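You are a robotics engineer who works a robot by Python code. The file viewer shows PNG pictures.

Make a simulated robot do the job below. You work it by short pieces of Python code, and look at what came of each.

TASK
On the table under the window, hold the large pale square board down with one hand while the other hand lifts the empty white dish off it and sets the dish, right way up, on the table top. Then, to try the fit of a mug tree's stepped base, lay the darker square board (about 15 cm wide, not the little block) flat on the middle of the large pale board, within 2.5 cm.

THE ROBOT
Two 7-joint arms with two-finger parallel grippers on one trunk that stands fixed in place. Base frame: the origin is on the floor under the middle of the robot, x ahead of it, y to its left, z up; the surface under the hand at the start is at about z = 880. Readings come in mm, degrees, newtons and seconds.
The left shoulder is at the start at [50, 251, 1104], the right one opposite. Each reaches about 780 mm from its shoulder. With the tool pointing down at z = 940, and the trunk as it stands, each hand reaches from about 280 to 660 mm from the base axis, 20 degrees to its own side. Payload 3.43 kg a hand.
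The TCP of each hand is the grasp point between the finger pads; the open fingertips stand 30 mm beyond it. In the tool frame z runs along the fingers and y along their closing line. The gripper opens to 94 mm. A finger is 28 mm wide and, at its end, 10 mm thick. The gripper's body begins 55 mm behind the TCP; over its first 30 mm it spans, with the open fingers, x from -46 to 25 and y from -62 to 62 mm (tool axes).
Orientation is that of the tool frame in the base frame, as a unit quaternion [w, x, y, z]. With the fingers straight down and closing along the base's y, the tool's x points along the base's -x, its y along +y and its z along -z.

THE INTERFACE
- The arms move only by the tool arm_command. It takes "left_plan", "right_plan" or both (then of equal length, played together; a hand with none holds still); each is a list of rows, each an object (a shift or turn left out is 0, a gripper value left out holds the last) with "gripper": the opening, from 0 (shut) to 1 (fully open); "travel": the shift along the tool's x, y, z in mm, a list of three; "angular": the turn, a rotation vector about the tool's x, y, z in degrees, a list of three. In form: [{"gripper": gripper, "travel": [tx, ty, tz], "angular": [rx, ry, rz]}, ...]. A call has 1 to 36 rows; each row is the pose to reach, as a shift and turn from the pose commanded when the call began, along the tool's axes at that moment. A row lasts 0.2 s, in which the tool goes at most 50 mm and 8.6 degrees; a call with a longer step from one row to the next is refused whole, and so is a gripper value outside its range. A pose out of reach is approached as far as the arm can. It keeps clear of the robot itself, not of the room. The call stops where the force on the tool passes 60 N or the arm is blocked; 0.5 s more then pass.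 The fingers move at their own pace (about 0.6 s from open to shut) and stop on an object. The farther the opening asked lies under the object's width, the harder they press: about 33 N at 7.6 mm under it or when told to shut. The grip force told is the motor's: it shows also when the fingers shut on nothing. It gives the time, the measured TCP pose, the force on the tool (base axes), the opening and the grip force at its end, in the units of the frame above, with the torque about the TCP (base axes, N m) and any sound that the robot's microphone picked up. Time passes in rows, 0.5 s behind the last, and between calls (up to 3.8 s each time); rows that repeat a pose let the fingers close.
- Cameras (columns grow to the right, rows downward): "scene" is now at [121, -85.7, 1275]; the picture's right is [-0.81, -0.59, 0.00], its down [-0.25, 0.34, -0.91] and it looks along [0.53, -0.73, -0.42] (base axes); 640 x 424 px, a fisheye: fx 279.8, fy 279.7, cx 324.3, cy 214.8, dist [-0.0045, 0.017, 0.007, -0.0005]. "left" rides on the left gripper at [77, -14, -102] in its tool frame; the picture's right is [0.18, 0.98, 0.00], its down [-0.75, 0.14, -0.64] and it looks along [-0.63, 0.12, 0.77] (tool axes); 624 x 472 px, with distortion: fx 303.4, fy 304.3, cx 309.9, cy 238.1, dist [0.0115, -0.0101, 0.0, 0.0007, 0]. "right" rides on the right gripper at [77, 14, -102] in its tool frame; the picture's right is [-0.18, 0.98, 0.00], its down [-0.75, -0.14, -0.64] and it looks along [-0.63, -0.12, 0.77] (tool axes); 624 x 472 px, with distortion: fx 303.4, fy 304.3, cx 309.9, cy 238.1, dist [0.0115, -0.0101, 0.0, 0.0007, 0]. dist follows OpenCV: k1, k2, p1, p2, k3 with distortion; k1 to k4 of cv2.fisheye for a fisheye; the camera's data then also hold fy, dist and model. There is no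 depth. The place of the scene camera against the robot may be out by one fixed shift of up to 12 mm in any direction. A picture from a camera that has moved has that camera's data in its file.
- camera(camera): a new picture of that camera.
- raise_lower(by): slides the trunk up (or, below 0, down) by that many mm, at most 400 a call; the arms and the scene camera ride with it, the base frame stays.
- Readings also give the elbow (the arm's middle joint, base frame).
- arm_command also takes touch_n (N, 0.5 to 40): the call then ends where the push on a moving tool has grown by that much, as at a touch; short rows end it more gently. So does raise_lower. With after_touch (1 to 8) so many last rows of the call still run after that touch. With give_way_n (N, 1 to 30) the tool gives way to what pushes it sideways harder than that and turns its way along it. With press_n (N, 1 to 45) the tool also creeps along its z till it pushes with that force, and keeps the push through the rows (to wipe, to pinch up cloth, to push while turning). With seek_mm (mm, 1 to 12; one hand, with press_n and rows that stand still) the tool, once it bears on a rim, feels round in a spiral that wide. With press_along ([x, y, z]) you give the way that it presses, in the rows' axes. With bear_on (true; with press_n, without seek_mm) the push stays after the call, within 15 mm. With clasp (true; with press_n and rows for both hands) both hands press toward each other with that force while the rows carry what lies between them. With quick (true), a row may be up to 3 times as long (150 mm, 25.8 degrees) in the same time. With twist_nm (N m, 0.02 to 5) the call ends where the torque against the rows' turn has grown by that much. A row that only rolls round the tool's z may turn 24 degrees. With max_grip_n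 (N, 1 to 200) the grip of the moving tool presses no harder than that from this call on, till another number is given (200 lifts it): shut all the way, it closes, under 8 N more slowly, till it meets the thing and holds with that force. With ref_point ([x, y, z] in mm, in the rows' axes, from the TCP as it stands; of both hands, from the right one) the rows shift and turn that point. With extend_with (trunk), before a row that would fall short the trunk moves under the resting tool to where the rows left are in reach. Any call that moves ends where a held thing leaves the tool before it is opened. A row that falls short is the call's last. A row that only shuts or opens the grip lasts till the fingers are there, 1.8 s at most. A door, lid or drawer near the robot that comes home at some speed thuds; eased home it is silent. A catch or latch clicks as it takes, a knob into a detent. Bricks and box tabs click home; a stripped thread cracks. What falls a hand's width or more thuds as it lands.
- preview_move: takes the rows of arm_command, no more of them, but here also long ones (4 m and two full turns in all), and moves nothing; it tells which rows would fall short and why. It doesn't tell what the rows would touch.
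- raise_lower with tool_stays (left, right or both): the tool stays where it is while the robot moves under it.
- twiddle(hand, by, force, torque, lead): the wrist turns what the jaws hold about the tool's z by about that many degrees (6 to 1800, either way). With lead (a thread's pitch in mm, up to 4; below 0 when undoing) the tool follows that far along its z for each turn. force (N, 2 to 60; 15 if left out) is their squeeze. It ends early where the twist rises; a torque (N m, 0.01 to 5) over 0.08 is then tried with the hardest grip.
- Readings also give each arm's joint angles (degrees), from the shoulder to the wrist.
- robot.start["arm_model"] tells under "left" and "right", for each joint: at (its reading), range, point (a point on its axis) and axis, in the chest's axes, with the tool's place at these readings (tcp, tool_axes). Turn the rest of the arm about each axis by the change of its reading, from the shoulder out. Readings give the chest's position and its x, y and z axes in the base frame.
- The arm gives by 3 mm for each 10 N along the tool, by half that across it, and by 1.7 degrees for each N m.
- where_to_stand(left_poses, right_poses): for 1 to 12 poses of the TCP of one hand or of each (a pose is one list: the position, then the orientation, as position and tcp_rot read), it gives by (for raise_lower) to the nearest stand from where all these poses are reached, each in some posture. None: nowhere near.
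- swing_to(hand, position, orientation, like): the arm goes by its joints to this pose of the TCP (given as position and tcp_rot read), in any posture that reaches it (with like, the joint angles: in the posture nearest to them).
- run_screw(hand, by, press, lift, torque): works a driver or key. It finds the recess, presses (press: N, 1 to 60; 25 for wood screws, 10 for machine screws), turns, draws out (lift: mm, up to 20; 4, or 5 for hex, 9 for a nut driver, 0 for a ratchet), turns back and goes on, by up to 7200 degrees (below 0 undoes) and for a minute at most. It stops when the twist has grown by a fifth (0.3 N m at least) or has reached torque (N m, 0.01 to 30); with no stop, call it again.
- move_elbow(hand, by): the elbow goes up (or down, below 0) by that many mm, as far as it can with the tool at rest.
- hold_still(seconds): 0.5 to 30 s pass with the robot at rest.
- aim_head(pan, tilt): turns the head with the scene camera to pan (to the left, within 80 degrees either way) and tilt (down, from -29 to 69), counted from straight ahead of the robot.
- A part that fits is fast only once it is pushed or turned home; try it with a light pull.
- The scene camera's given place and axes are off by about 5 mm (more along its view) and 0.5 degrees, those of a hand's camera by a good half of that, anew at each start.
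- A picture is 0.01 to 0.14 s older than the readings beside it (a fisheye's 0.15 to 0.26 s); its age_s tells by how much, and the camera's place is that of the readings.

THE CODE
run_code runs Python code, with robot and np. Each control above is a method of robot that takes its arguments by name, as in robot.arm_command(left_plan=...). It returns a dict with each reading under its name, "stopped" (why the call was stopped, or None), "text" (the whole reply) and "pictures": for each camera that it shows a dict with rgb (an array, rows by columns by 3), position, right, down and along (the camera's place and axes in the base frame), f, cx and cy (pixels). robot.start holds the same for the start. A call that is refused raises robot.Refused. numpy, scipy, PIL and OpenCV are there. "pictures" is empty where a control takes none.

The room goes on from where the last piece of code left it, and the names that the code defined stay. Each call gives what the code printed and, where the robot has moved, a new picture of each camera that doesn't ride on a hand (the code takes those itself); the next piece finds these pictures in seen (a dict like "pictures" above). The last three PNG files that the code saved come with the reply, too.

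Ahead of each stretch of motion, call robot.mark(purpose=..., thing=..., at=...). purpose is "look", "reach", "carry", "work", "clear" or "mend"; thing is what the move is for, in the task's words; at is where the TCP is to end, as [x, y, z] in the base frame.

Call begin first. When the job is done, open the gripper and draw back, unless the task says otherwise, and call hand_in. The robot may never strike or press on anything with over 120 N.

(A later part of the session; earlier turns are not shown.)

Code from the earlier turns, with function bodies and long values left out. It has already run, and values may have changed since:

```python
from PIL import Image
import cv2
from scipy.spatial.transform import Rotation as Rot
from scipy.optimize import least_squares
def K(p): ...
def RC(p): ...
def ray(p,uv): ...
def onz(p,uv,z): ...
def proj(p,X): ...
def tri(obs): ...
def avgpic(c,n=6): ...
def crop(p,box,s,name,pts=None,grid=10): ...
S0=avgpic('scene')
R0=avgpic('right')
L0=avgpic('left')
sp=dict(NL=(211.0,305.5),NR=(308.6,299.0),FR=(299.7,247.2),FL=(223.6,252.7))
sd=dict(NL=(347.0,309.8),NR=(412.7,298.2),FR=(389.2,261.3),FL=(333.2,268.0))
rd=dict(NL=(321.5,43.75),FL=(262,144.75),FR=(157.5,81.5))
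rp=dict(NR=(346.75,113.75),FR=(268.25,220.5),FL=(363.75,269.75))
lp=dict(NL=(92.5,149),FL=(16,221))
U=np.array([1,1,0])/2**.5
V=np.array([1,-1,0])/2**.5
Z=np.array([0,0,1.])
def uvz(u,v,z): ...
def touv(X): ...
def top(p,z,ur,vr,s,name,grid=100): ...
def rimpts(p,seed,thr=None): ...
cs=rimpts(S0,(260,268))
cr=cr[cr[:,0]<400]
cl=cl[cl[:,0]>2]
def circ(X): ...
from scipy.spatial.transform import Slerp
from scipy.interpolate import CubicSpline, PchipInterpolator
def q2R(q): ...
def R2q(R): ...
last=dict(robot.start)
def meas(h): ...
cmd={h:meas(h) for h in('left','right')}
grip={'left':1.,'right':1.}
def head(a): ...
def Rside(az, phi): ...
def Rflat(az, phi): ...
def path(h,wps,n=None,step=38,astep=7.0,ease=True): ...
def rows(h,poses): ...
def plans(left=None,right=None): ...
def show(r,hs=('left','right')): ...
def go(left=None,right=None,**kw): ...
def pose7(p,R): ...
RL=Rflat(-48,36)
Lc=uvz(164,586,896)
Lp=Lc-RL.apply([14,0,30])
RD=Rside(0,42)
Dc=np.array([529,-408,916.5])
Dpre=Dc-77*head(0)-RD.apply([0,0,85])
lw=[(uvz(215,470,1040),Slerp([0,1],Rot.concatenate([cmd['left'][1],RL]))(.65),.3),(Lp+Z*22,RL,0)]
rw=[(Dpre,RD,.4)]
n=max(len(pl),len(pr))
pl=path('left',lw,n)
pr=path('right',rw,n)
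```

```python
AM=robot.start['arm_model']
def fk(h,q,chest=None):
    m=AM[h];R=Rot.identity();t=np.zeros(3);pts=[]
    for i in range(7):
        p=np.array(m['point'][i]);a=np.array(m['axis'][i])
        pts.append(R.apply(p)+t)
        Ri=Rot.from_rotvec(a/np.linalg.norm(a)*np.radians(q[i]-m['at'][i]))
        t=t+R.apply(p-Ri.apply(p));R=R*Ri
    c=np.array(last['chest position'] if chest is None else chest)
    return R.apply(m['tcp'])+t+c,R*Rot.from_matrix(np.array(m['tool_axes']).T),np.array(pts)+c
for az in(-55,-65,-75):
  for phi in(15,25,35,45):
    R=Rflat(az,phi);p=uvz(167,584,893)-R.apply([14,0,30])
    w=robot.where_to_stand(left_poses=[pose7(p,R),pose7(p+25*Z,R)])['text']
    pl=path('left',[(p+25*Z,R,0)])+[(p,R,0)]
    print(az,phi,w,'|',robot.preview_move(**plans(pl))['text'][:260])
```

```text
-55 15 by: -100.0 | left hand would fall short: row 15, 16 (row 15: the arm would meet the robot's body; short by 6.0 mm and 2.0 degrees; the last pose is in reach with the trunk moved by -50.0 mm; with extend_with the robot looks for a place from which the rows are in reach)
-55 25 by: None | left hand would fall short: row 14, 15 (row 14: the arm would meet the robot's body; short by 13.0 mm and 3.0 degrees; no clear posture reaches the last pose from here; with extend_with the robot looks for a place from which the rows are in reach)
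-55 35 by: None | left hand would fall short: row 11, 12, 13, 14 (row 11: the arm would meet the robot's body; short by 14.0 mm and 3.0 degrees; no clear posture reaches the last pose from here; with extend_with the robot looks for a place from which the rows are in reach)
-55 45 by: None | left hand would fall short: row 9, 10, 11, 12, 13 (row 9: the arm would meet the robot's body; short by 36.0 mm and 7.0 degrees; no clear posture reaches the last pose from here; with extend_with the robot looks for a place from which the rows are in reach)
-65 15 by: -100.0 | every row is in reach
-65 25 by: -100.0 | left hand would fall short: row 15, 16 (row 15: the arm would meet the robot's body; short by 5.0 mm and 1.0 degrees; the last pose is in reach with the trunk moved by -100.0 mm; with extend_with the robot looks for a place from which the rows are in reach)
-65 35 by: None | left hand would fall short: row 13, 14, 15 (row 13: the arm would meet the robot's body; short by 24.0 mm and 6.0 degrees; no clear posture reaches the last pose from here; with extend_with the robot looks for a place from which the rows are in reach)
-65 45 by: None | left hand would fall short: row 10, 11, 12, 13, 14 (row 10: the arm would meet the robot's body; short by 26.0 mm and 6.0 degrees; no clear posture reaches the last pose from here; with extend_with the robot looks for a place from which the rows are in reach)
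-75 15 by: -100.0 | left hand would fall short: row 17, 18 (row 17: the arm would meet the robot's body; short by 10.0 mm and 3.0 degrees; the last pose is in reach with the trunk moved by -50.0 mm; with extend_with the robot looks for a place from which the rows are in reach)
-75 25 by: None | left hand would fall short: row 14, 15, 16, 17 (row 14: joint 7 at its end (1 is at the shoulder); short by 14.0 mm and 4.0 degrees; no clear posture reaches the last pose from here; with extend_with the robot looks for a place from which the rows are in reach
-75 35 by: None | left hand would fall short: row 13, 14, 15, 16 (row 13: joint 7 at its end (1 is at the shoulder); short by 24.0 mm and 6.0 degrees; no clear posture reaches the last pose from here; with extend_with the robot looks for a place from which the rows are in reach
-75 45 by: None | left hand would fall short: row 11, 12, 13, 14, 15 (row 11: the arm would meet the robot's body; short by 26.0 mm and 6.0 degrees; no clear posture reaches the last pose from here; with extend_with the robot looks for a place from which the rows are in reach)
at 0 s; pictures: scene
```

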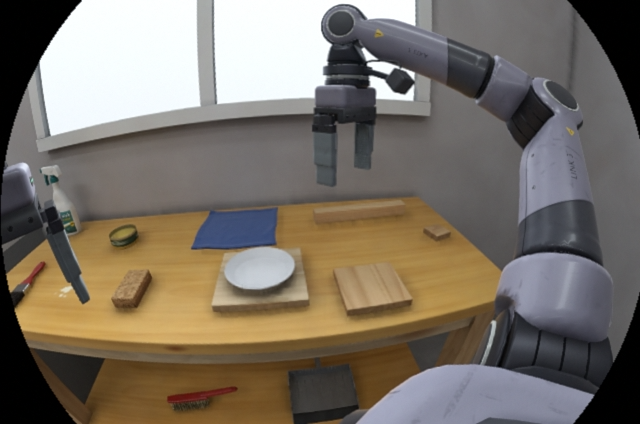

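```python
for az in(-60,-64,-68):
  for phi in(12,16,20):
    R=Rflat(az,phi);p=uvz(168,584,896)-R.apply([14,0,30])
    pl=path('left',[(p+25*Z,R,0)]);n=len(pl)
    pl+=[(p-k*8*Z,R,0) for k in range(0,5)]
    t=robot.preview_move(**plans(pl))['text']
    pl=pl[:n]+[(p+k*5*head(az),R,0) for k in range(0,5)]
    print(az,phi,'contact row',n+1,'|',t[:130],'\n      |',robot.preview_move(**plans(pl))['text'][:130])
```

```text
-60 12 contact row 17 | left hand would fall short: row 18, 19, 20, 21 (row 18: the arm would meet the robot's body; short by 8.0 mm and 0.0 degrees; the  
      | left hand would fall short: row 18, 19, 20, 21 (row 18: the arm would meet the robot's body; short by 5.0 mm and 0.0 degrees; the 
-60 16 contact row 16 | left hand would fall short: row 18, 19, 20 (row 18: the arm would meet the robot's body; short by 4.0 mm and 0.0 degrees; the last 
      | left hand would fall short: row 18, 19, 20 (row 18: the arm would meet the robot's body; short by 8.0 mm and 0.0 degrees; no clear
-60 20 contact row 16 | left hand would fall short: row 16, 17, 18, 19, 20 (row 16: the arm would meet the robot's body; short by 4.0 mm and 0.0 degrees;  
      | left hand would fall short: row 16, 17, 18, 19, 20 (row 16: the arm would meet the robot's body; short by 4.0 mm and 0.0 degrees; 
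-64 12 contact row 17 | left hand would fall short: row 20, 21 (row 20: the arm would meet the robot's body; short by 7.0 mm and 0.0 degrees; the last pos 
      | left hand would fall short: row 19, 20, 21 (row 19: the arm would meet the robot's body; short by 5.0 mm and 0.0 degrees; the last
-64 16 contact row 17 | left hand would fall short: row 20, 21 (row 20: the arm would meet the robot's body; short by 7.0 mm and 0.0 degrees; the last pos 
      | left hand would fall short: row 19, 20, 21 (row 19: the arm would meet the robot's body; short by 7.0 mm and 0.0 degrees; no clear
-64 20 contact row 16 | left hand would fall short: row 16, 17, 18, 19, 20 (row 16: the arm would meet the robot's body; short by 6.0 mm and 0.0 degrees;  
      | left hand would fall short: row 16, 17, 18, 19, 20 (row 16: the arm would meet the robot's body; short by 6.0 mm and 0.0 degrees; 
-68 12 contact row 17 | left hand would fall short: row 20, 21 (row 20: the arm would meet the robot's body; short by 9.0 mm and 0.0 degrees; the last pos 
      | left hand would fall short: row 19, 20, 21 (row 19: the arm would meet the robot's body; short by 7.0 mm and 0.0 degrees; no clear
-68 16 contact row 17 | left hand would fall short: row 19, 20, 21 (row 19: the arm would meet the robot's body; short by 8.0 mm and 0.0 degrees; the last 
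      | left hand would fall short: row 17, 18, 19, 20, 21 (row 17: the arm would meet the robot's body; short by 6.0 mm and 0.0 degrees; 
-68 20 contact row 16 | left hand would fall short: row 15, 16, 17, 18, 19, 20 (row 15: joint 7 at its end (1 is at the shoulder); short by 6.0 mm and 2.0 
      | left hand would fall short: row 15, 16, 17, 18, 19, 20 (row 15: joint 7 at its end (1 is at the shoulder); short by 6.0 mm and 2.0
at 0 s; pictures: scene
```

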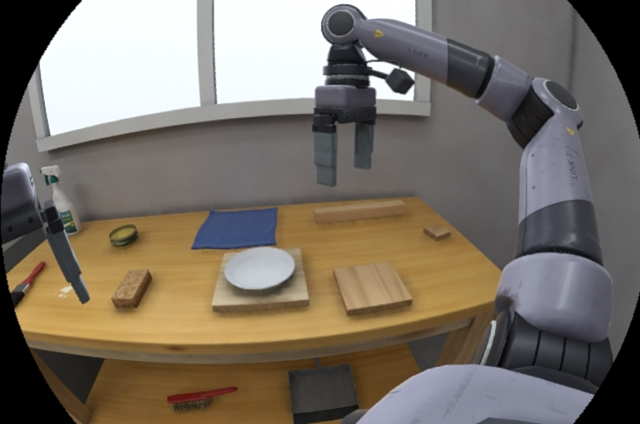

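```python
RL=Rflat(-63,18);Lp=uvz(168,584,896)-RL.apply([14,0,30])
robot.mark(purpose='reach',thing='large pale square board',at=[float(x) for x in Lp])
r=robot.raise_lower(by=-100);last.update(r);show(r)
cmd={h:meas(h) for h in('left','right')}
S1=avgpic('scene');R1=avgpic('right');L1=avgpic('left')
for az,phi in((-63,16),(-63,19),(-63,22),(-60,18)):
    R=Rflat(az,phi);p=uvz(168,584,896)-R.apply([14,0,30])
    pl=path('left',[(p+25*Z,R,0)]);n=len(pl)
    pl+=[(p-k*8*Z,R,0) for k in range(0,5)]
    t=robot.preview_move(**plans(pl))['text']
    pl=pl[:n]+[(p+k*5*head(az),R,0) for k in range(0,5)]
    print(az,phi,'contact row',n+1,'|',t[:130],'\n      |',robot.preview_move(**plans(pl))['text'][:130])
crop(S1,(190,190,440,310),5,'a.png');crop(R1,(100,0,470,340),3,'b.png')
```

```text
t 1.8 stopped None chest [-0.7, -0.4, 1003.6]
  left uvz [ 269.1  299.1 1048.5] F [0.5, -0.1, -0.4] T [0.0, 0.0, 0.02] w 94.0 0.0 q [115.1, 0.4, -77.2, 69.6, -69.7, 109.8, -104.4] elb [319.3, 233.6, 1135.2]
  right uvz [ -73.5  554.7 1075. ] F [0.0, 1.2, -0.6] T [-0.01, -0.01, -0.03] w 94.1 0.1 q [-2.4, 121.9, 25.1, 91.9, -55.6, 107.7, -164.8] elb [76.0, -499.3, 1168.0]
-63 16 contact row 16 | every row is in reach 
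      | left hand would fall short: row 20 (row 20: the arm would meet the robot's body; short by 7.0 mm and 0.0 degrees; no clear posture
-63 19 contact row 16 | every row is in reach 
      | left hand would fall short: row 19, 20 (row 19: the arm would meet the robot's body; short by 4.0 mm and 0.0 degrees; no clear pos
-63 22 contact row 16 | every row is in reach 
      | left hand would fall short: row 19, 20 (row 19: the arm would meet the robot's body; short by 8.0 mm and 0.0 degrees; no clear pos
-60 18 contact row 16 | every row is in reach 
      | left hand would fall short: row 19, 20 (row 19: the arm would meet the robot's body; short by 4.0 mm and 0.0 degrees; no clear pos
at 2 s; pictures: scene, a.png, b.png
```

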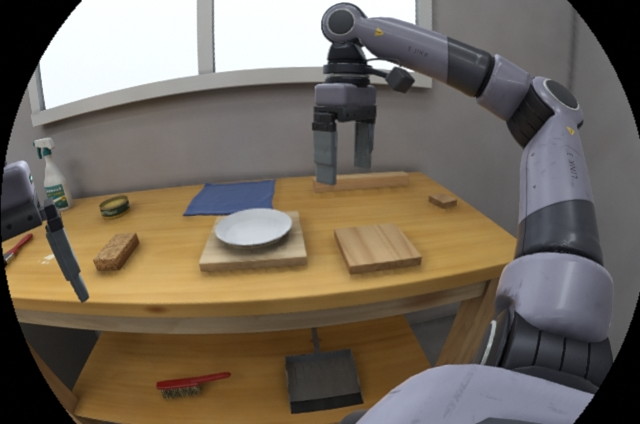

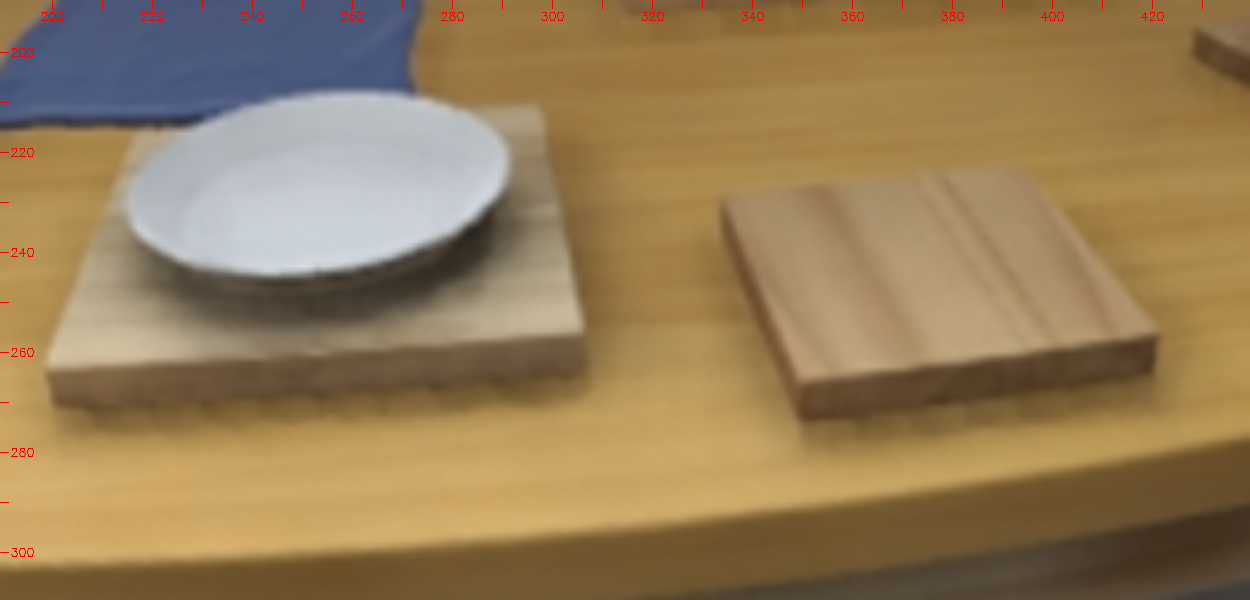

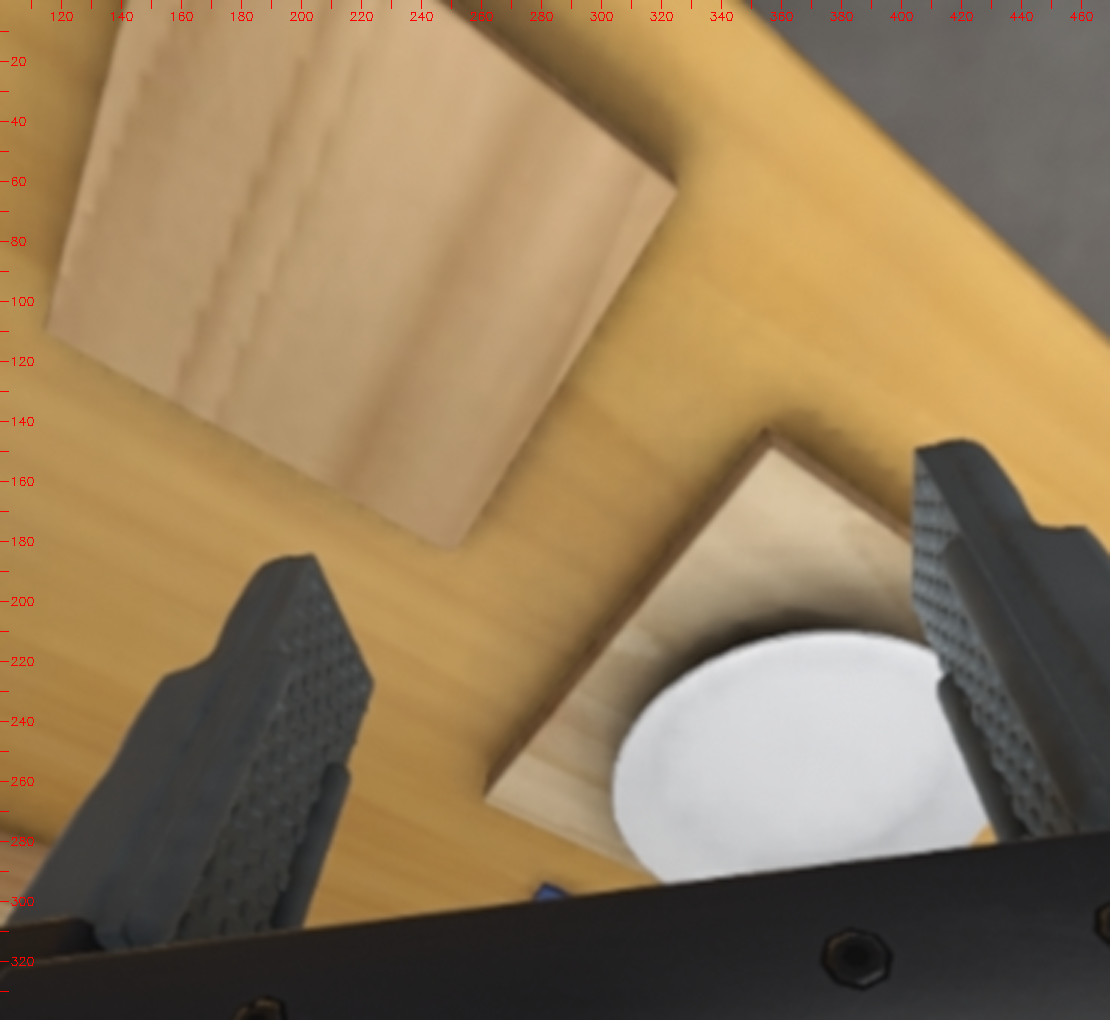

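```python
def clear(h,poses):
    cy=-14 if h=='left' else 14
    for p,R,g in poses:
        w=47*(g if g is not None else grip[h])+10
        tips=touv(p+R.apply([[a,b,30] for a in(-14,14) for b in(-w,w)]))
        body=touv(p+R.apply([[a,b,c] for a in(-46,25) for b in(-62,62) for c in(-55,-85)]))
        print('tcp',touv(p),'tipz %.0f'%tips[:,2].min(),'body',body[body[:,2].argmin()],'cam',touv(p+R.apply([77,cy,-102])),'g',None if g is None else round(g,2))
RL=Rflat(-63,19);Lp=uvz(168,585,896)-RL.apply([14,0,30])
RD=Rside(-10,42)
Dpre=Dc-77*head(-10)-RD.apply([0,0,80])
pl=path('left',[(uvz(200,490,975),Slerp([0,1],Rot.concatenate([cmd['left'][1],RL]))(.76),.1),(Lp+Z*18,RL,0)])
pr=path('right',[(Dpre,RD,.35)]);n=max(len(pl),len(pr))
pl=path('left',[(uvz(200,490,975),Slerp([0,1],Rot.concatenate([cmd['left'][1],RL]))(.76),.1),(Lp+Z*18,RL,0)],n)
pr=path('right',[(Dpre,RD,.35)],n)
clear('left',pl);clear('right',pr)
print(robot.preview_move(**plans(pl,pr))['text'])
```

```text
tcp [ 266.7  305.3 1047. ] tipz 1015 body [ 294.2  242.5 1099.8] cam [ 202.9  255.2 1146.7] g 0.97
tcp [ 262.4  316.7 1043.9] tipz 1010 body [ 292.2  251.9 1093.1] cam [ 199.8  257.1 1139.1] g 0.9
tcp [ 256.9  331.3 1039.6] tipz 1003 body [ 289.8  264.7 1084. ] cam [ 196.5  260.5 1128.2] g 0.83
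tcp [ 251.3  346.4 1034.6] tipz 997 body [ 287.5  278.5 1074.2] cam [ 193.9  265.1 1115.9] g 0.75
tcp [ 245.6  362.  1029. ] tipz 991 body [ 285.2  293.3 1063.8] cam [ 191.9  270.9 1102.2] g 0.68
tcp [ 239.8  377.9 1023. ] tipz 984 body [ 283.   309.2 1053. ] cam [ 190.6  278.1 1087.4] g 0.6
tcp [ 233.9  394.3 1016.5] tipz 978 body [ 280.8  326.  1041.9] cam [ 189.9  286.7 1071.6] g 0.52
tcp [ 227.9  410.9 1009.7] tipz 972 body [ 278.5  343.8 1030.5] cam [ 189.7  296.8 1054.9] g 0.45
tcp [ 221.9  427.9 1002.5] tipz 966 body [ 276.1  362.5 1018.9] cam [ 190.   308.4 1037.5] g 0.37
tcp [215.7 445.2 995. ] tipz 960 body [ 273.7  382.  1007.3] cam [ 190.7  321.5 1019.5] g 0.29
tcp [209.6 462.7 987.2] tipz 954 body [271.1 402.4 995.7] cam [ 191.9  336.2 1001.2] g 0.22
tcp [203.3 480.5 979.3] tipz 948 body [268.3 423.5 984.2] cam [193.2 352.4 982.6] g 0.14
tcp [197.  498.6 971. ] tipz 941 body [265.3 445.4 972.8] cam [194.8 370.2 963.8] g 0.09
tcp [190.5 517.5 961.5] tipz 934 body [261.9 468.6 960.4] cam [196.4 390.3 943.9] g 0.06
tcp [183.8 537.2 950.9] tipz 925 body [258.1 492.9 947.5] cam [197.9 412.4 923.3] g 0.03
tcp [178.4 553.3 942. ] tipz 918 body [254.8 512.9 937.1] cam [199.  431.4 906.7] g 0.01
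tcp [175.4 562.4 937. ] tipz 914 body [135.  486.  931.3] cam [199.6 442.5 897.4] g 0.0
tcp [ -71.1  554.6 1072. ] tipz 1041 body [-135.2  577.8 1125.3] cam [-115.5  488.  1172.6] g 0.98
tcp [ -67.   554.4 1066.5] tipz 1033 body [-135.3  571.8 1116.7] cam [-110.4  483.7 1164.7] g 0.95
tcp [ -61.7  554.2 1059.8] tipz 1023 body [-134.5  563.8 1105.7] cam [-103.3  478.4 1155. ] g 0.91
tcp [ -56.5  553.9 1053. ] tipz 1014 body [-132.5  555.5 1094.4] cam [ -95.6  473.4 1145.3] g 0.86
tcp [ -51.3  553.6 1046.2] tipz 1005 body [-129.4  546.9 1083. ] cam [ -87.2  468.7 1135.8] g 0.82
tcp [ -46.1  553.4 1039.4] tipz 996 body [-125.1  538.2 1071.3] cam [ -78.2  464.4 1126.5] g 0.78
tcp [ -40.9  553.1 1032.7] tipz 988 body [-119.7  529.5 1059.6] cam [ -68.7  460.6 1117.4] g 0.74
tcp [ -35.7  552.9 1025.9] tipz 980 body [-113.   520.9 1048. ] cam [ -58.7  457.2 1108.6] g 0.7
tcp [ -30.5  552.6 1019.1] tipz 973 body [-105.2  512.5 1036.4] cam [ -48.2  454.4 1100.1] g 0.65
tcp [ -25.3  552.4 1012.4] tipz 965 body [ -96.3  504.5 1024.9] cam [ -37.4  452.1 1091.9] g 0.61
tcp [ -20.1  552.1 1005.6] tipz 959 body [ -86.2  496.9 1013.7] cam [ -26.4  450.5 1084. ] g 0.57
tcp [-14.9 551.9 998.8] tipz 952 body [ -75.2  490.  1002.7] cam [ -15.2  449.4 1076.5] g 0.53
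tcp [ -9.6 551.6 992. ] tipz 947 body [-63.3 483.7 992.1] cam [  -3.9  449.1 1069.4] g 0.49
tcp [ -4.4 551.4 985.3] tipz 941 body [-50.5 478.2 981.9] cam [   7.4  449.3 1062.6] g 0.44
tcp [  0.8 551.1 978.5] tipz 936 body [-37.1 473.5 972.2] cam [  18.6  450.2 1056.2] g 0.4
tcp [  4.9 550.9 973.1] tipz 932 body [-25.9 470.4 964.8] cam [  27.4  451.4 1051.3] g 0.37
tcp [  7.3 550.8 970. ] tipz 930 body [-77.6 509.7 960.8] cam [  32.3  452.2 1048.7] g 0.35
every row is in reach
at 2 s; pictures: scene
```

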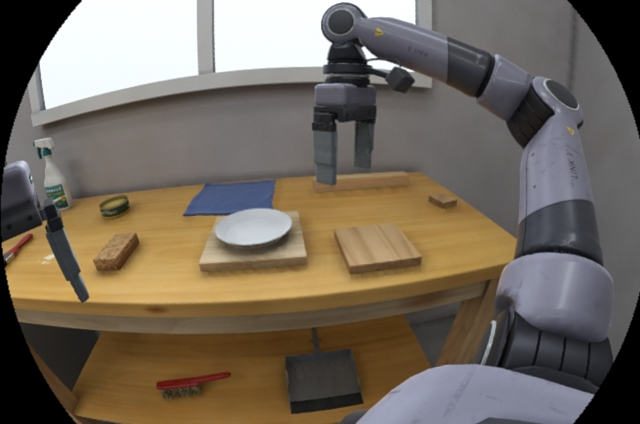

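```python
robot.mark(purpose='reach',thing='large pale square board (left hand) and white dish (right hand)',at=[float(x) for x in Lp+18*Z])
r=go(pl,pr)
S2=avgpic('scene');R2=avgpic('right');L2=avgpic('left')
crop(R2,(0,0,624,472),2,'a.png',grid=20);crop(L2,(0,0,624,472),2,'b.png',grid=20);crop(S2,(100,150,440,380),4,'c.png')
```

```text
left err [ 3.1 -1.4 -0.6] [ 0.2  0.1 -0. ]
right err [-1.   1.1  0.1] [ 0.1 -0.2 -0.1]
t 5.8 stopped None chest [-0.7, -0.4, 1003.7]
  left uvz [176.5 565.5 936.4] F [0.6, -0.7, 0.1] T [0.0, 0.02, -0.02] w 0.0 26.0 q [92.2, -15.6, -94.9, 55.8, -111.4, 17.6, -152.1] elb [330.6, 151.8, 1015.6]
  right uvz [  7.4 549.3 970.1] F [-0.4, 0.3, 0.8] T [-0.01, -0.02, -0.01] w 32.2 0.0 q [20.4, 73.1, 11.6, 137.4, -117.9, 94.9, -41.7] elb [98.7, -533.7, 932.0]
  > left joints allow a turn about the tool's z of: [30.0, -90.0]
  > right joints allow a turn about the tool's z of: [220.0, -130.0]
at 6 s; pictures: scene, a.png, b.png, c.png
```

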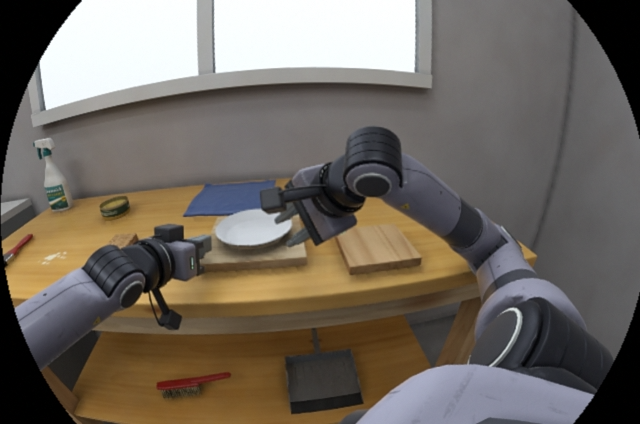

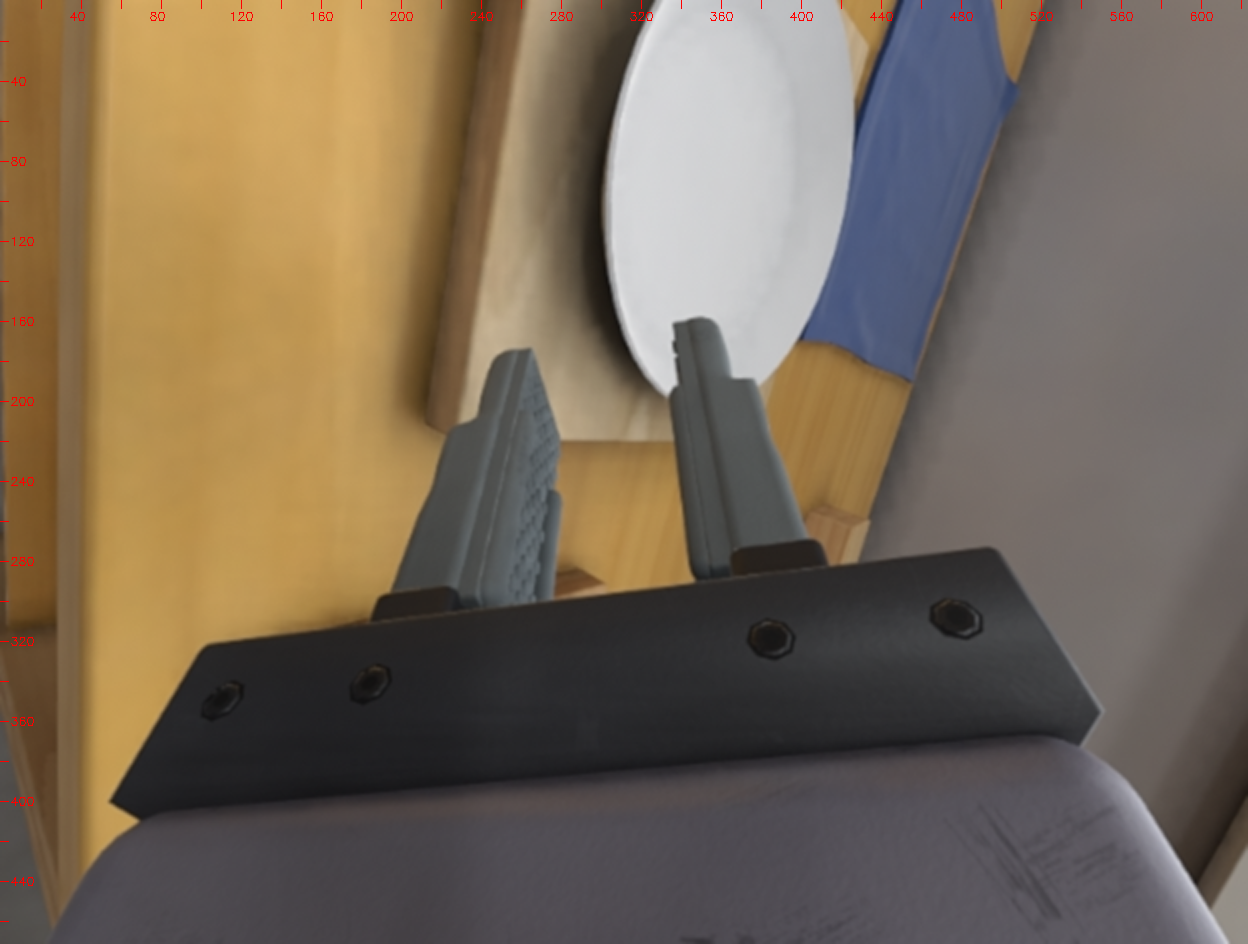

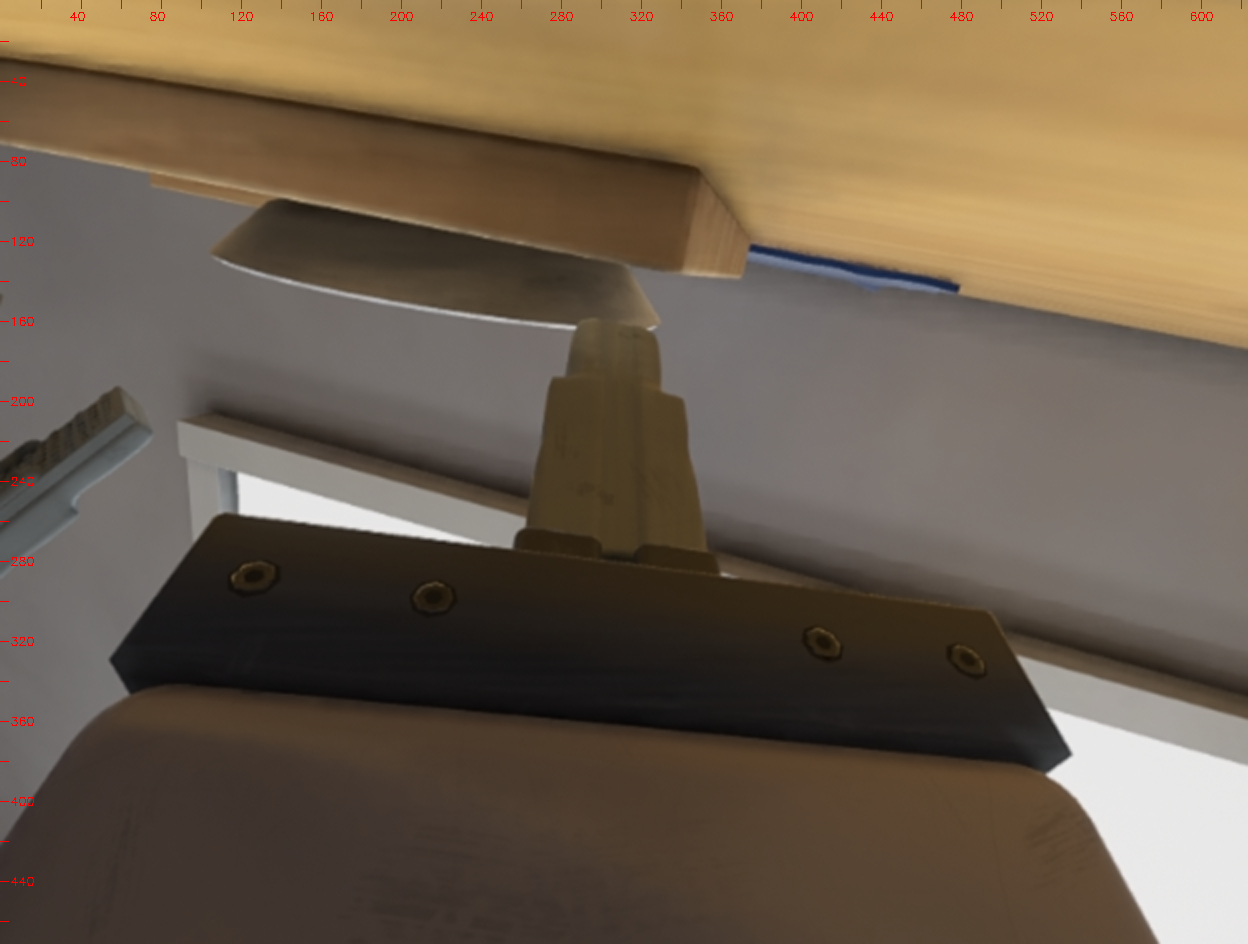

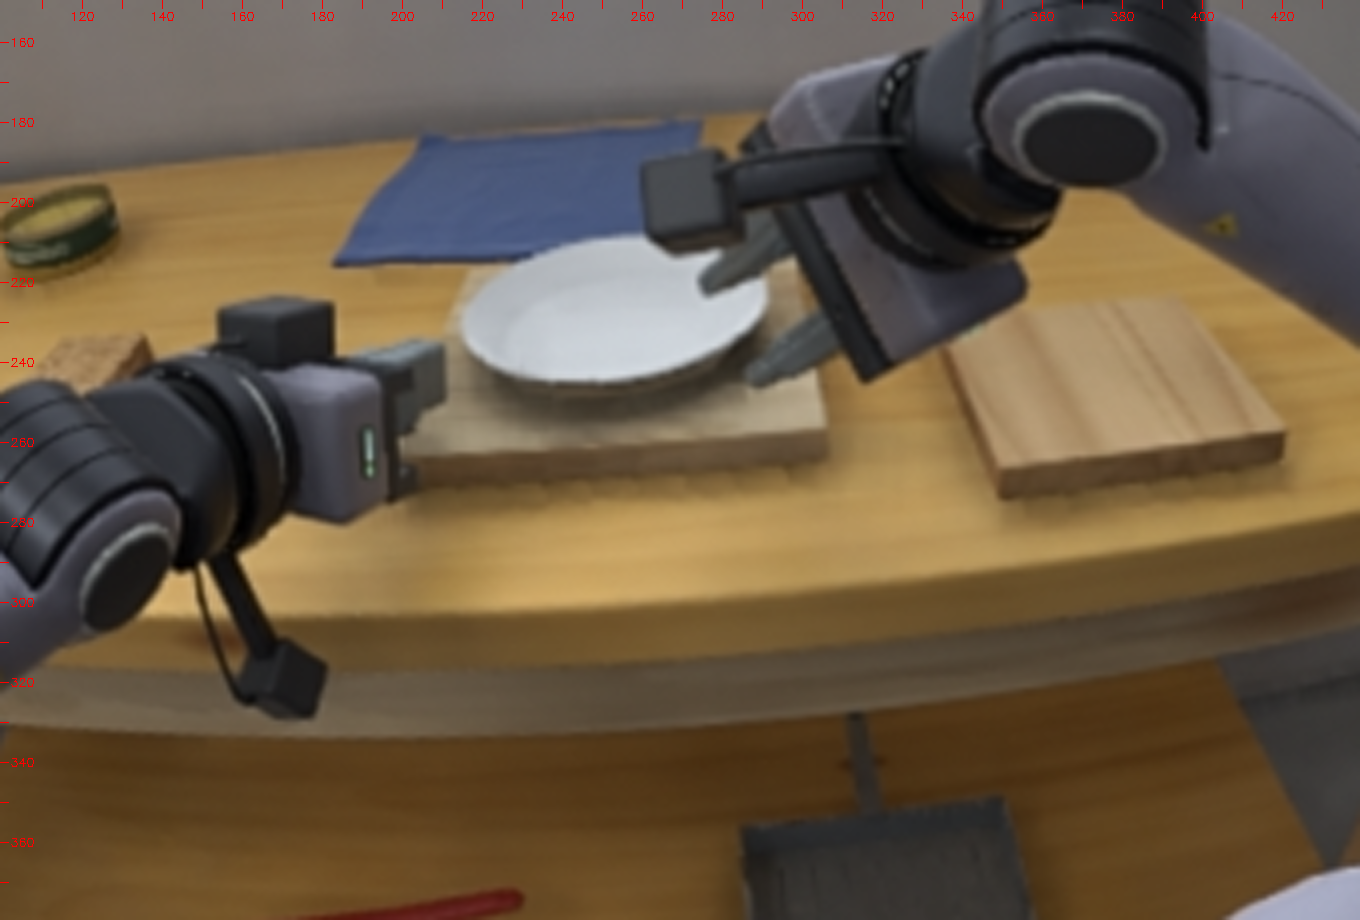

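```python
crop(L2,(90,85,170,145),12,'a.png');crop(L2,(280,70,390,180),9,'b.png');crop(R2,(200,0,450,240),4,'c.png')
c2=rimpts(R2,(370,90));c2=c2[(c2[:,1]>3)&~((c2[:,0]>331)&(c2[:,0]<381)&(c2[:,1]>150))]
c1=rimpts(R1,(370,250));c1=c1[(c1[:,0]<408)&(c1[:,1]<278)]
for z in (912,915,918,921):
    print(z,circ(onz(R0,cr,z)),circ(onz(R1,c1,z)),circ(onz(R2,c2,z)),circ(onz(L0,cl,z)))
print(L2['position'],touv(L2['position']))
```

```text
912 [ 531.8 -408.6   78.     0.3] [ 536.  -406.9   79.8    0.2] [ 535.  -408.8   81.     0.6] [ 531.9 -413.4   78.3    0.1]
915 [ 529.6 -408.8   77.3    0.3] [ 533.  -407.2   78.9    0.2] [ 530.8 -406.3   79.2    0.6] [ 530.1 -410.    77.6    0.1]
918 [ 527.4 -409.    76.7    0.3] [ 529.9 -407.5   78.     0.2] [ 526.6 -403.9   77.5    0.6] [ 528.3 -406.7   76.9    0.1]
921 [ 525.2 -409.1   76.     0.3] [ 526.8 -407.7   77.1    0.2] [ 522.4 -401.4   75.7    0.6] [ 526.4 -403.4   76.2    0.1]
[ 455.3 -172.3  896.1] [200.1 443.8 896.1]
at 6 s; pictures: a.png, b.png, c.png
```

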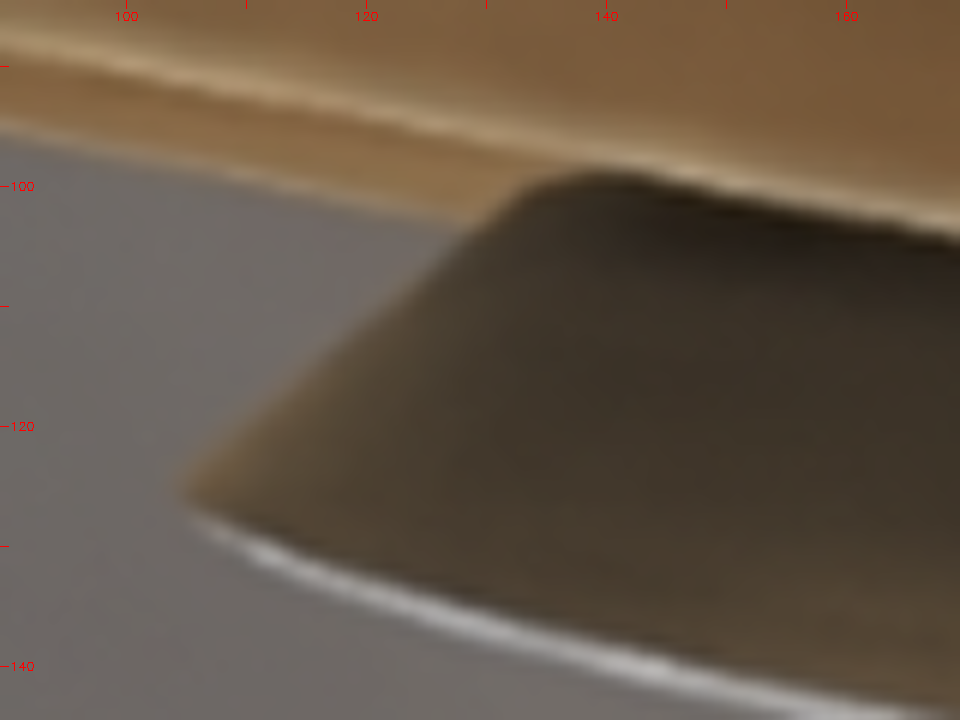

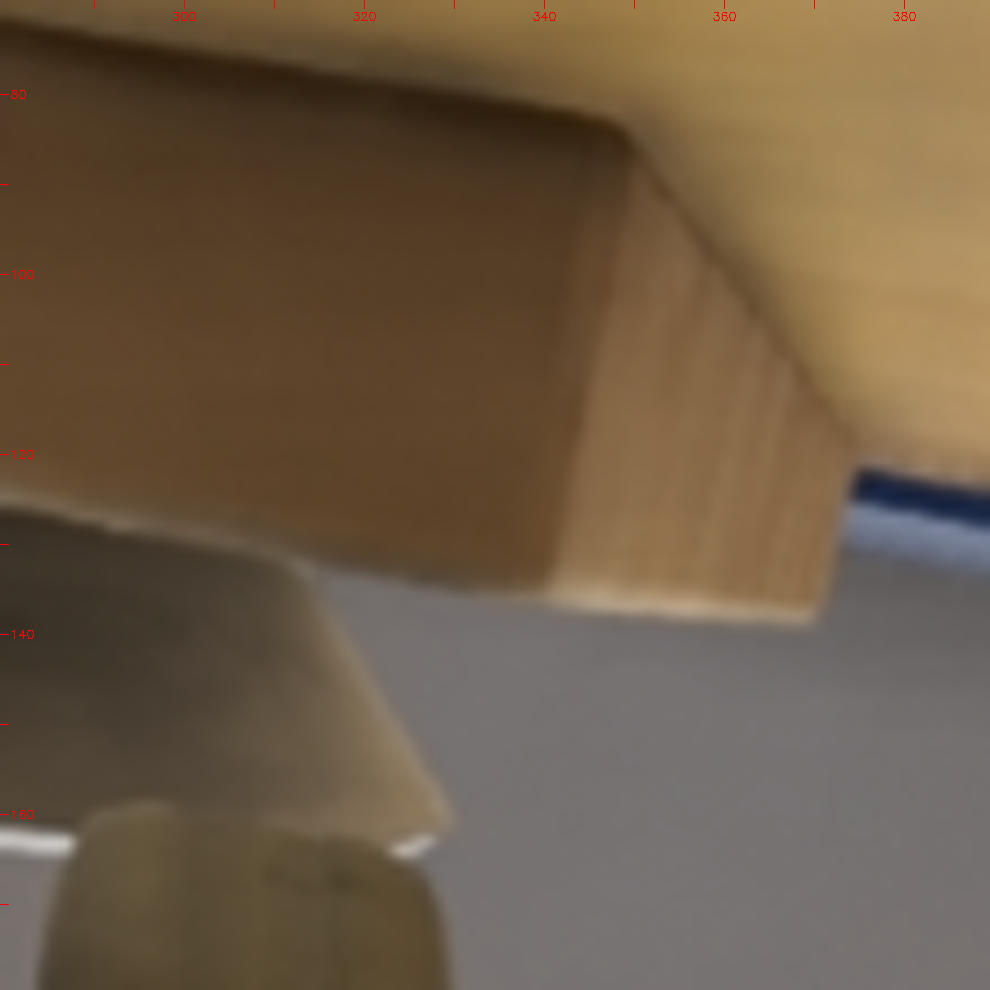

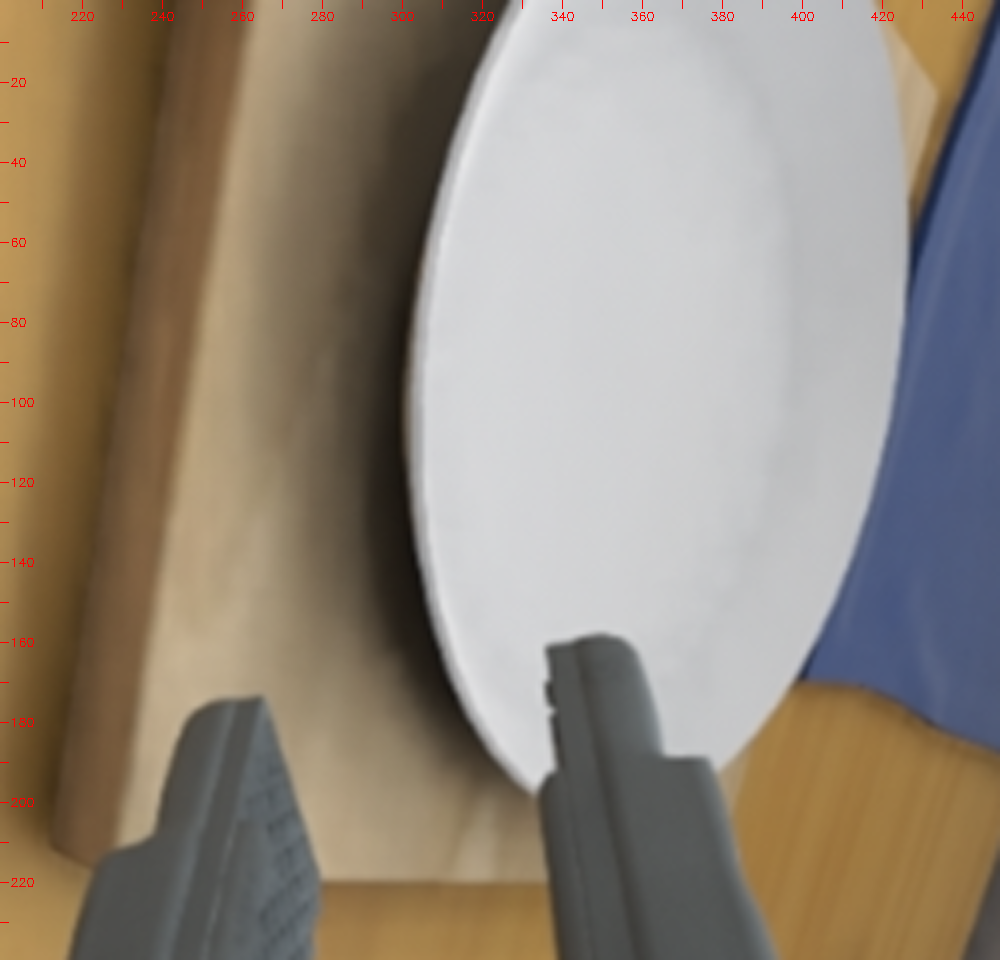

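```python
def adj(p,e):
    q=dict(p);R=RC(p);q['position']=np.array(p['position'])+R@e[:3]
    R2_=R@Rot.from_rotvec(np.radians(e[3:])).as_matrix();q['right'],q['down'],q['along']=R2_.T;return q
sg=dict(NL=(1,-1),NR=(-1,-1),FR=(-1,1),FL=(1,1))
def corner(b,k,z):
    a=np.radians(b[2]);s=np.array(sg[k])*b[3]/2
    return uvz(b[0]+np.cos(a)*s[0]-np.sin(a)*s[1],b[1]+np.sin(a)*s[0]+np.cos(a)*s[1],z)
f5=lambda X,Y:(190+X/5-.5,190+Y/5-.5); f3=lambda X,Y:(100+X/3-.5,Y/3-.5)
obs=[]
for k,v in sp.items(): obs.append(('s',S0,'p',k,0,v))
for k,v in sd.items(): obs.append(('s',S0,'d',k,0,v))
for k,v in rp.items(): obs.append(('r',R0,'p',k,0,v))
for k,v in rd.items(): obs.append(('r',R0,'d',k,0,v))
obs+=[('l',L0,'p','NL',0,(91.5,150)),('l',L0,'p','NL',1,(98,144)),('l',L0,'p','FL',0,(15.5,222)),
('l',L2,'p','NL',0,(339.5,136)),('l',L2,'p','NL',1,(348,82.5)),('l',L2,'p','FL',0,(370.3,139.3)),('l',L2,'p','FL',1,(374.5,118.5)),
('r',R2,'p','NR',1,(211,214)),('r',R2,'p','FL',0,(434,22.5)),
('s',S1,'p','NL',0,f5(46,370)),('s',S1,'p','NR',0,f5(586,331)),('s',S1,'p','FR',0,f5(541,104)),('s',S1,'p','NL',1,f5(53,407)),('s',S1,'p','NR',1,f5(586,373)),
('s',S1,'d','NL',0,f5(800,383)),('s',S1,'d','NR',0,f5(1162,333)),('s',S1,'d','FL',0,f5(721,198)),('s',S1,'d','FR',0,f5(1025,166)),('s',S1,'d','NL',1,f5(800,422)),('s',S1,'d','NR',1,f5(1155,372)),
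('r',R1,'d','NL',0,f3(679,190)),('r',R1,'d','FL',0,f3(453,554)),('r',R1,'d','FR',0,f3(45,329)),('r',R1,'p','NR',0,f3(773,446)),('r',R1,'p','NR',1,f3(768,427)),('r',R1,'p','FR',0,f3(484,798))]
# fingertip inner corners
pr_,Rr_=meas('right');pl_,Rl_=meas('left')
p00=np.array(robot.start['right_position']);R00=q2R(robot.start['right_tcp_rot'])
l00=np.array(robot.start['left_position']);RL00=q2R(robot.start['left_tcp_rot'])
fo=[('r',R2,pr_+Rr_.apply([14,-16.1,30]),(265,173.3)),('r',R2,pr_+Rr_.apply([14,16.1,30]),(336,161)),
('r',R0,p00+R00.apply([14,-47,30]),(204.3,184)),('r',R0,p00+R00.apply([14,47,30]),(404.3,149)),('r',R0,p00+R00.apply([-14,-47,30]),(224.3,227)),
('l',L0,l00+RL00.apply([14,-47,30]),(206,144)),('l',L0,l00+RL00.apply([14,47,30]),(403.5,178)),('l',L0,l00+RL00.apply([-14,47,30]),(384.5,220))]
for c,p,X,uv in fo: print('finger',c,proj(p,X)[0]-uv)
print('right lower tip in left cam',proj(L2,pr_+Rr_.apply([[14,-16.1,30],[14,-26,30],[-14,-26,30]])))
def linedist(p,uv,c):
    d=ray(p,uv)[0];o=p['position'];t=((c[:2]-o[:2])@d[:2])/(d[:2]@d[:2]);X=o+t*d
    return np.linalg.norm(X[:2]-c[:2]),X[2]
def res(x):
    E=dict(s=x[0:6],r=x[6:12],l=x[12:18]);pb=x[18:22];db=x[22:26];zt,zp,zd=x[26:29];D=x[29:33]
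    r=list(x[0:3]/5)+list(x[3:6]/.5)+list(x[6:9]/2)+list(x[9:12]/.3)+list(x[12:15]/2)+list(x[15:18]/.3)
    for c,p,b,k,bot,uv in obs:
        X=corner(pb if b=='p' else db,k,zt if bot else(zp if b=='p' else zd))
        r+=list((proj(adj(p,E[c]),X)[0]-uv)/(1.5 if p is L2 else .8))
    for c,p,X,uv in fo: r+=list((proj(adj(p,E[c]),X)[0]-uv)/3)
    for c,p,pts in(('r',R0,cr),('r',R1,c1),('r',R2,c2),('l',L0,cl)):
        X=onz(adj(p,E[c]),pts[::len(pts)//8],D[2]);r+=list((np.hypot(X[:,0]-D[0],X[:,1]-D[1])-D[3])/1.)
    for uv in((103.5,125.5),(330,161.5)):
        a,b=linedist(adj(L2,E['l']),uv,D);r+=[(a-D[3])/.7,(b+1-D[2])/.7]
    return np.array(r)
x0=np.r_[np.zeros(18),89,663,0,196,-147,591,0,136,877,895,895,529,-408,916,78]
sol=least_squares(res,x0,diff_step=None,x_scale=1.);x=sol.x
sdv=np.sqrt(np.diag(np.linalg.inv(sol.jac.T@sol.jac)))
print('rms',np.sqrt(np.mean(sol.fun**2)));print('cams',x[:18]);print('pale',x[18:22],'dark',x[22:26],'z',x[26:29],'dish',x[29:33]);print(sdv[18:])
E=dict(s=x[0:6],r=x[6:12],l=x[12:18]);D=x[29:33]
for uv in((103.5,125),(113,116.5),(123,108.5),(133,100),(330,161),(324,151),(318.5,141.5),(313,132.5)): print(np.array(linedist(adj(L2,E['l']),uv,D)))
print('table edge',touv(onz(adj(R2,E['r']),[(48,20),(45,160),(42,300)],x[26])),touv(onz(adj(R1,E['r']),[f3(745,0),f3(1108,340)],x[26])))
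```

```text
finger r [ 4.3 -2.5]
finger r [ 0.9 -1.9]
finger r [ 7.  -2.8]
finger r [ 5.3 -2.7]
finger r [ 7.1 -0.7]
finger l [10.9  1.8]
finger l [9.1 2. ]
finger l [7.6 4.8]
right lower tip in left cam [[ -0.9 162.6]
 [-23.7 145.5]
 [-18.4 136.3]]
rms 0.5786979285265499
cams [-0.1  1.4 13.4 -0.   0.2  0.4  1.7 -2.4 -0.1 -0.4  0.2  0.1  2.8  1.7 -0.9  0.2 -0.  -0.1]
pale [ 87.3 659.7  -0.1 193.7] dark [-143.1  590.    -0.5  133.7] z [881.  898.7 897.3] dish [ 528.  -404.6  920.    77.4]
[0.4 0.6 0.2 0.6 0.6 0.8 0.2 0.7 0.8 0.7 1.3 0.5 0.5 0.6 0.3]
[ 77.2 918.8]
[ 72.1 913.2]
[ 66.7 907.7]
[ 61.1 901.8]
[ 77.7 919. ]
[ 71.9 912.9]
[ 66.7 907.1]
[ 61.5 901.6]
table edge [[ 64.4 481.  881. ]
 [ 11.6 481.  881. ]
 [-53.6 480.6 881. ]] [[-86.  480.7 881. ]
 [ 61.5 481.4 881. ]]
at 6 s; pictures: none, as the robot has not moved
```

```python
cmd['left']=meas('left');p,R=cmd['left']
robot.mark(purpose='work',thing='hold the large pale square board down',at=[float(a) for a in p-15*Z])
r=go(left=[(p,R,None)]*9,press_n=10,press_along=[float(a) for a in R.inv().apply(-Z)],bear_on=True)
p,R=meas('left');print('tip edge',touv(p+R.apply([14,0,30])))
L3=avgpic('left',3);crop(L3,(0,0,624,472),2,'a.png',grid=20)
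print('upper tip in L2',proj(adj(L2,E['l']),pr_+Rr_.apply([[14,16.1,30],[14,26,30],[-14,16.1,30]])))
```

```text
left err [ -1.5   1.  -14.2] [-0.9 -0.5 -0.1]
t 8.0 stopped None chest [-0.2, -0.3, 1002.2]
  left uvz [176.1 563.8 922.2] F [-0.5, 0.4, 8.7] T [-0.22, -0.08, 0.01] w 0.0 25.6 q [89.8, -15.5, -95.1, 55.9, -116.3, 16.0, -149.4] elb [334.3, 152.3, 999.5]
  right uvz [  7.3 548.6 970.3] F [0.6, 0.7, 0.0] T [-0.01, 0.03, 0.03] w 32.2 0.0 q [20.3, 73.1, 11.6, 137.4, -117.9, 94.9, -41.7] elb [98.7, -533.7, 932.0]
  > left_mean force: [0.05, 0.16, 5.78]
  > left_still pressing with: 10
  > right_mean force: [0.15, -0.21, 0.12]
  > left joints allow a turn about the tool's z of: [40.0, -80.0]
tip edge [168.6 586.7 899.5]
upper tip in L2 [[ 58.3 206.4]
 [ 74.6 218.4]
 [ 54.5 192.5]]
at 8 s; pictures: scene, a.png
```

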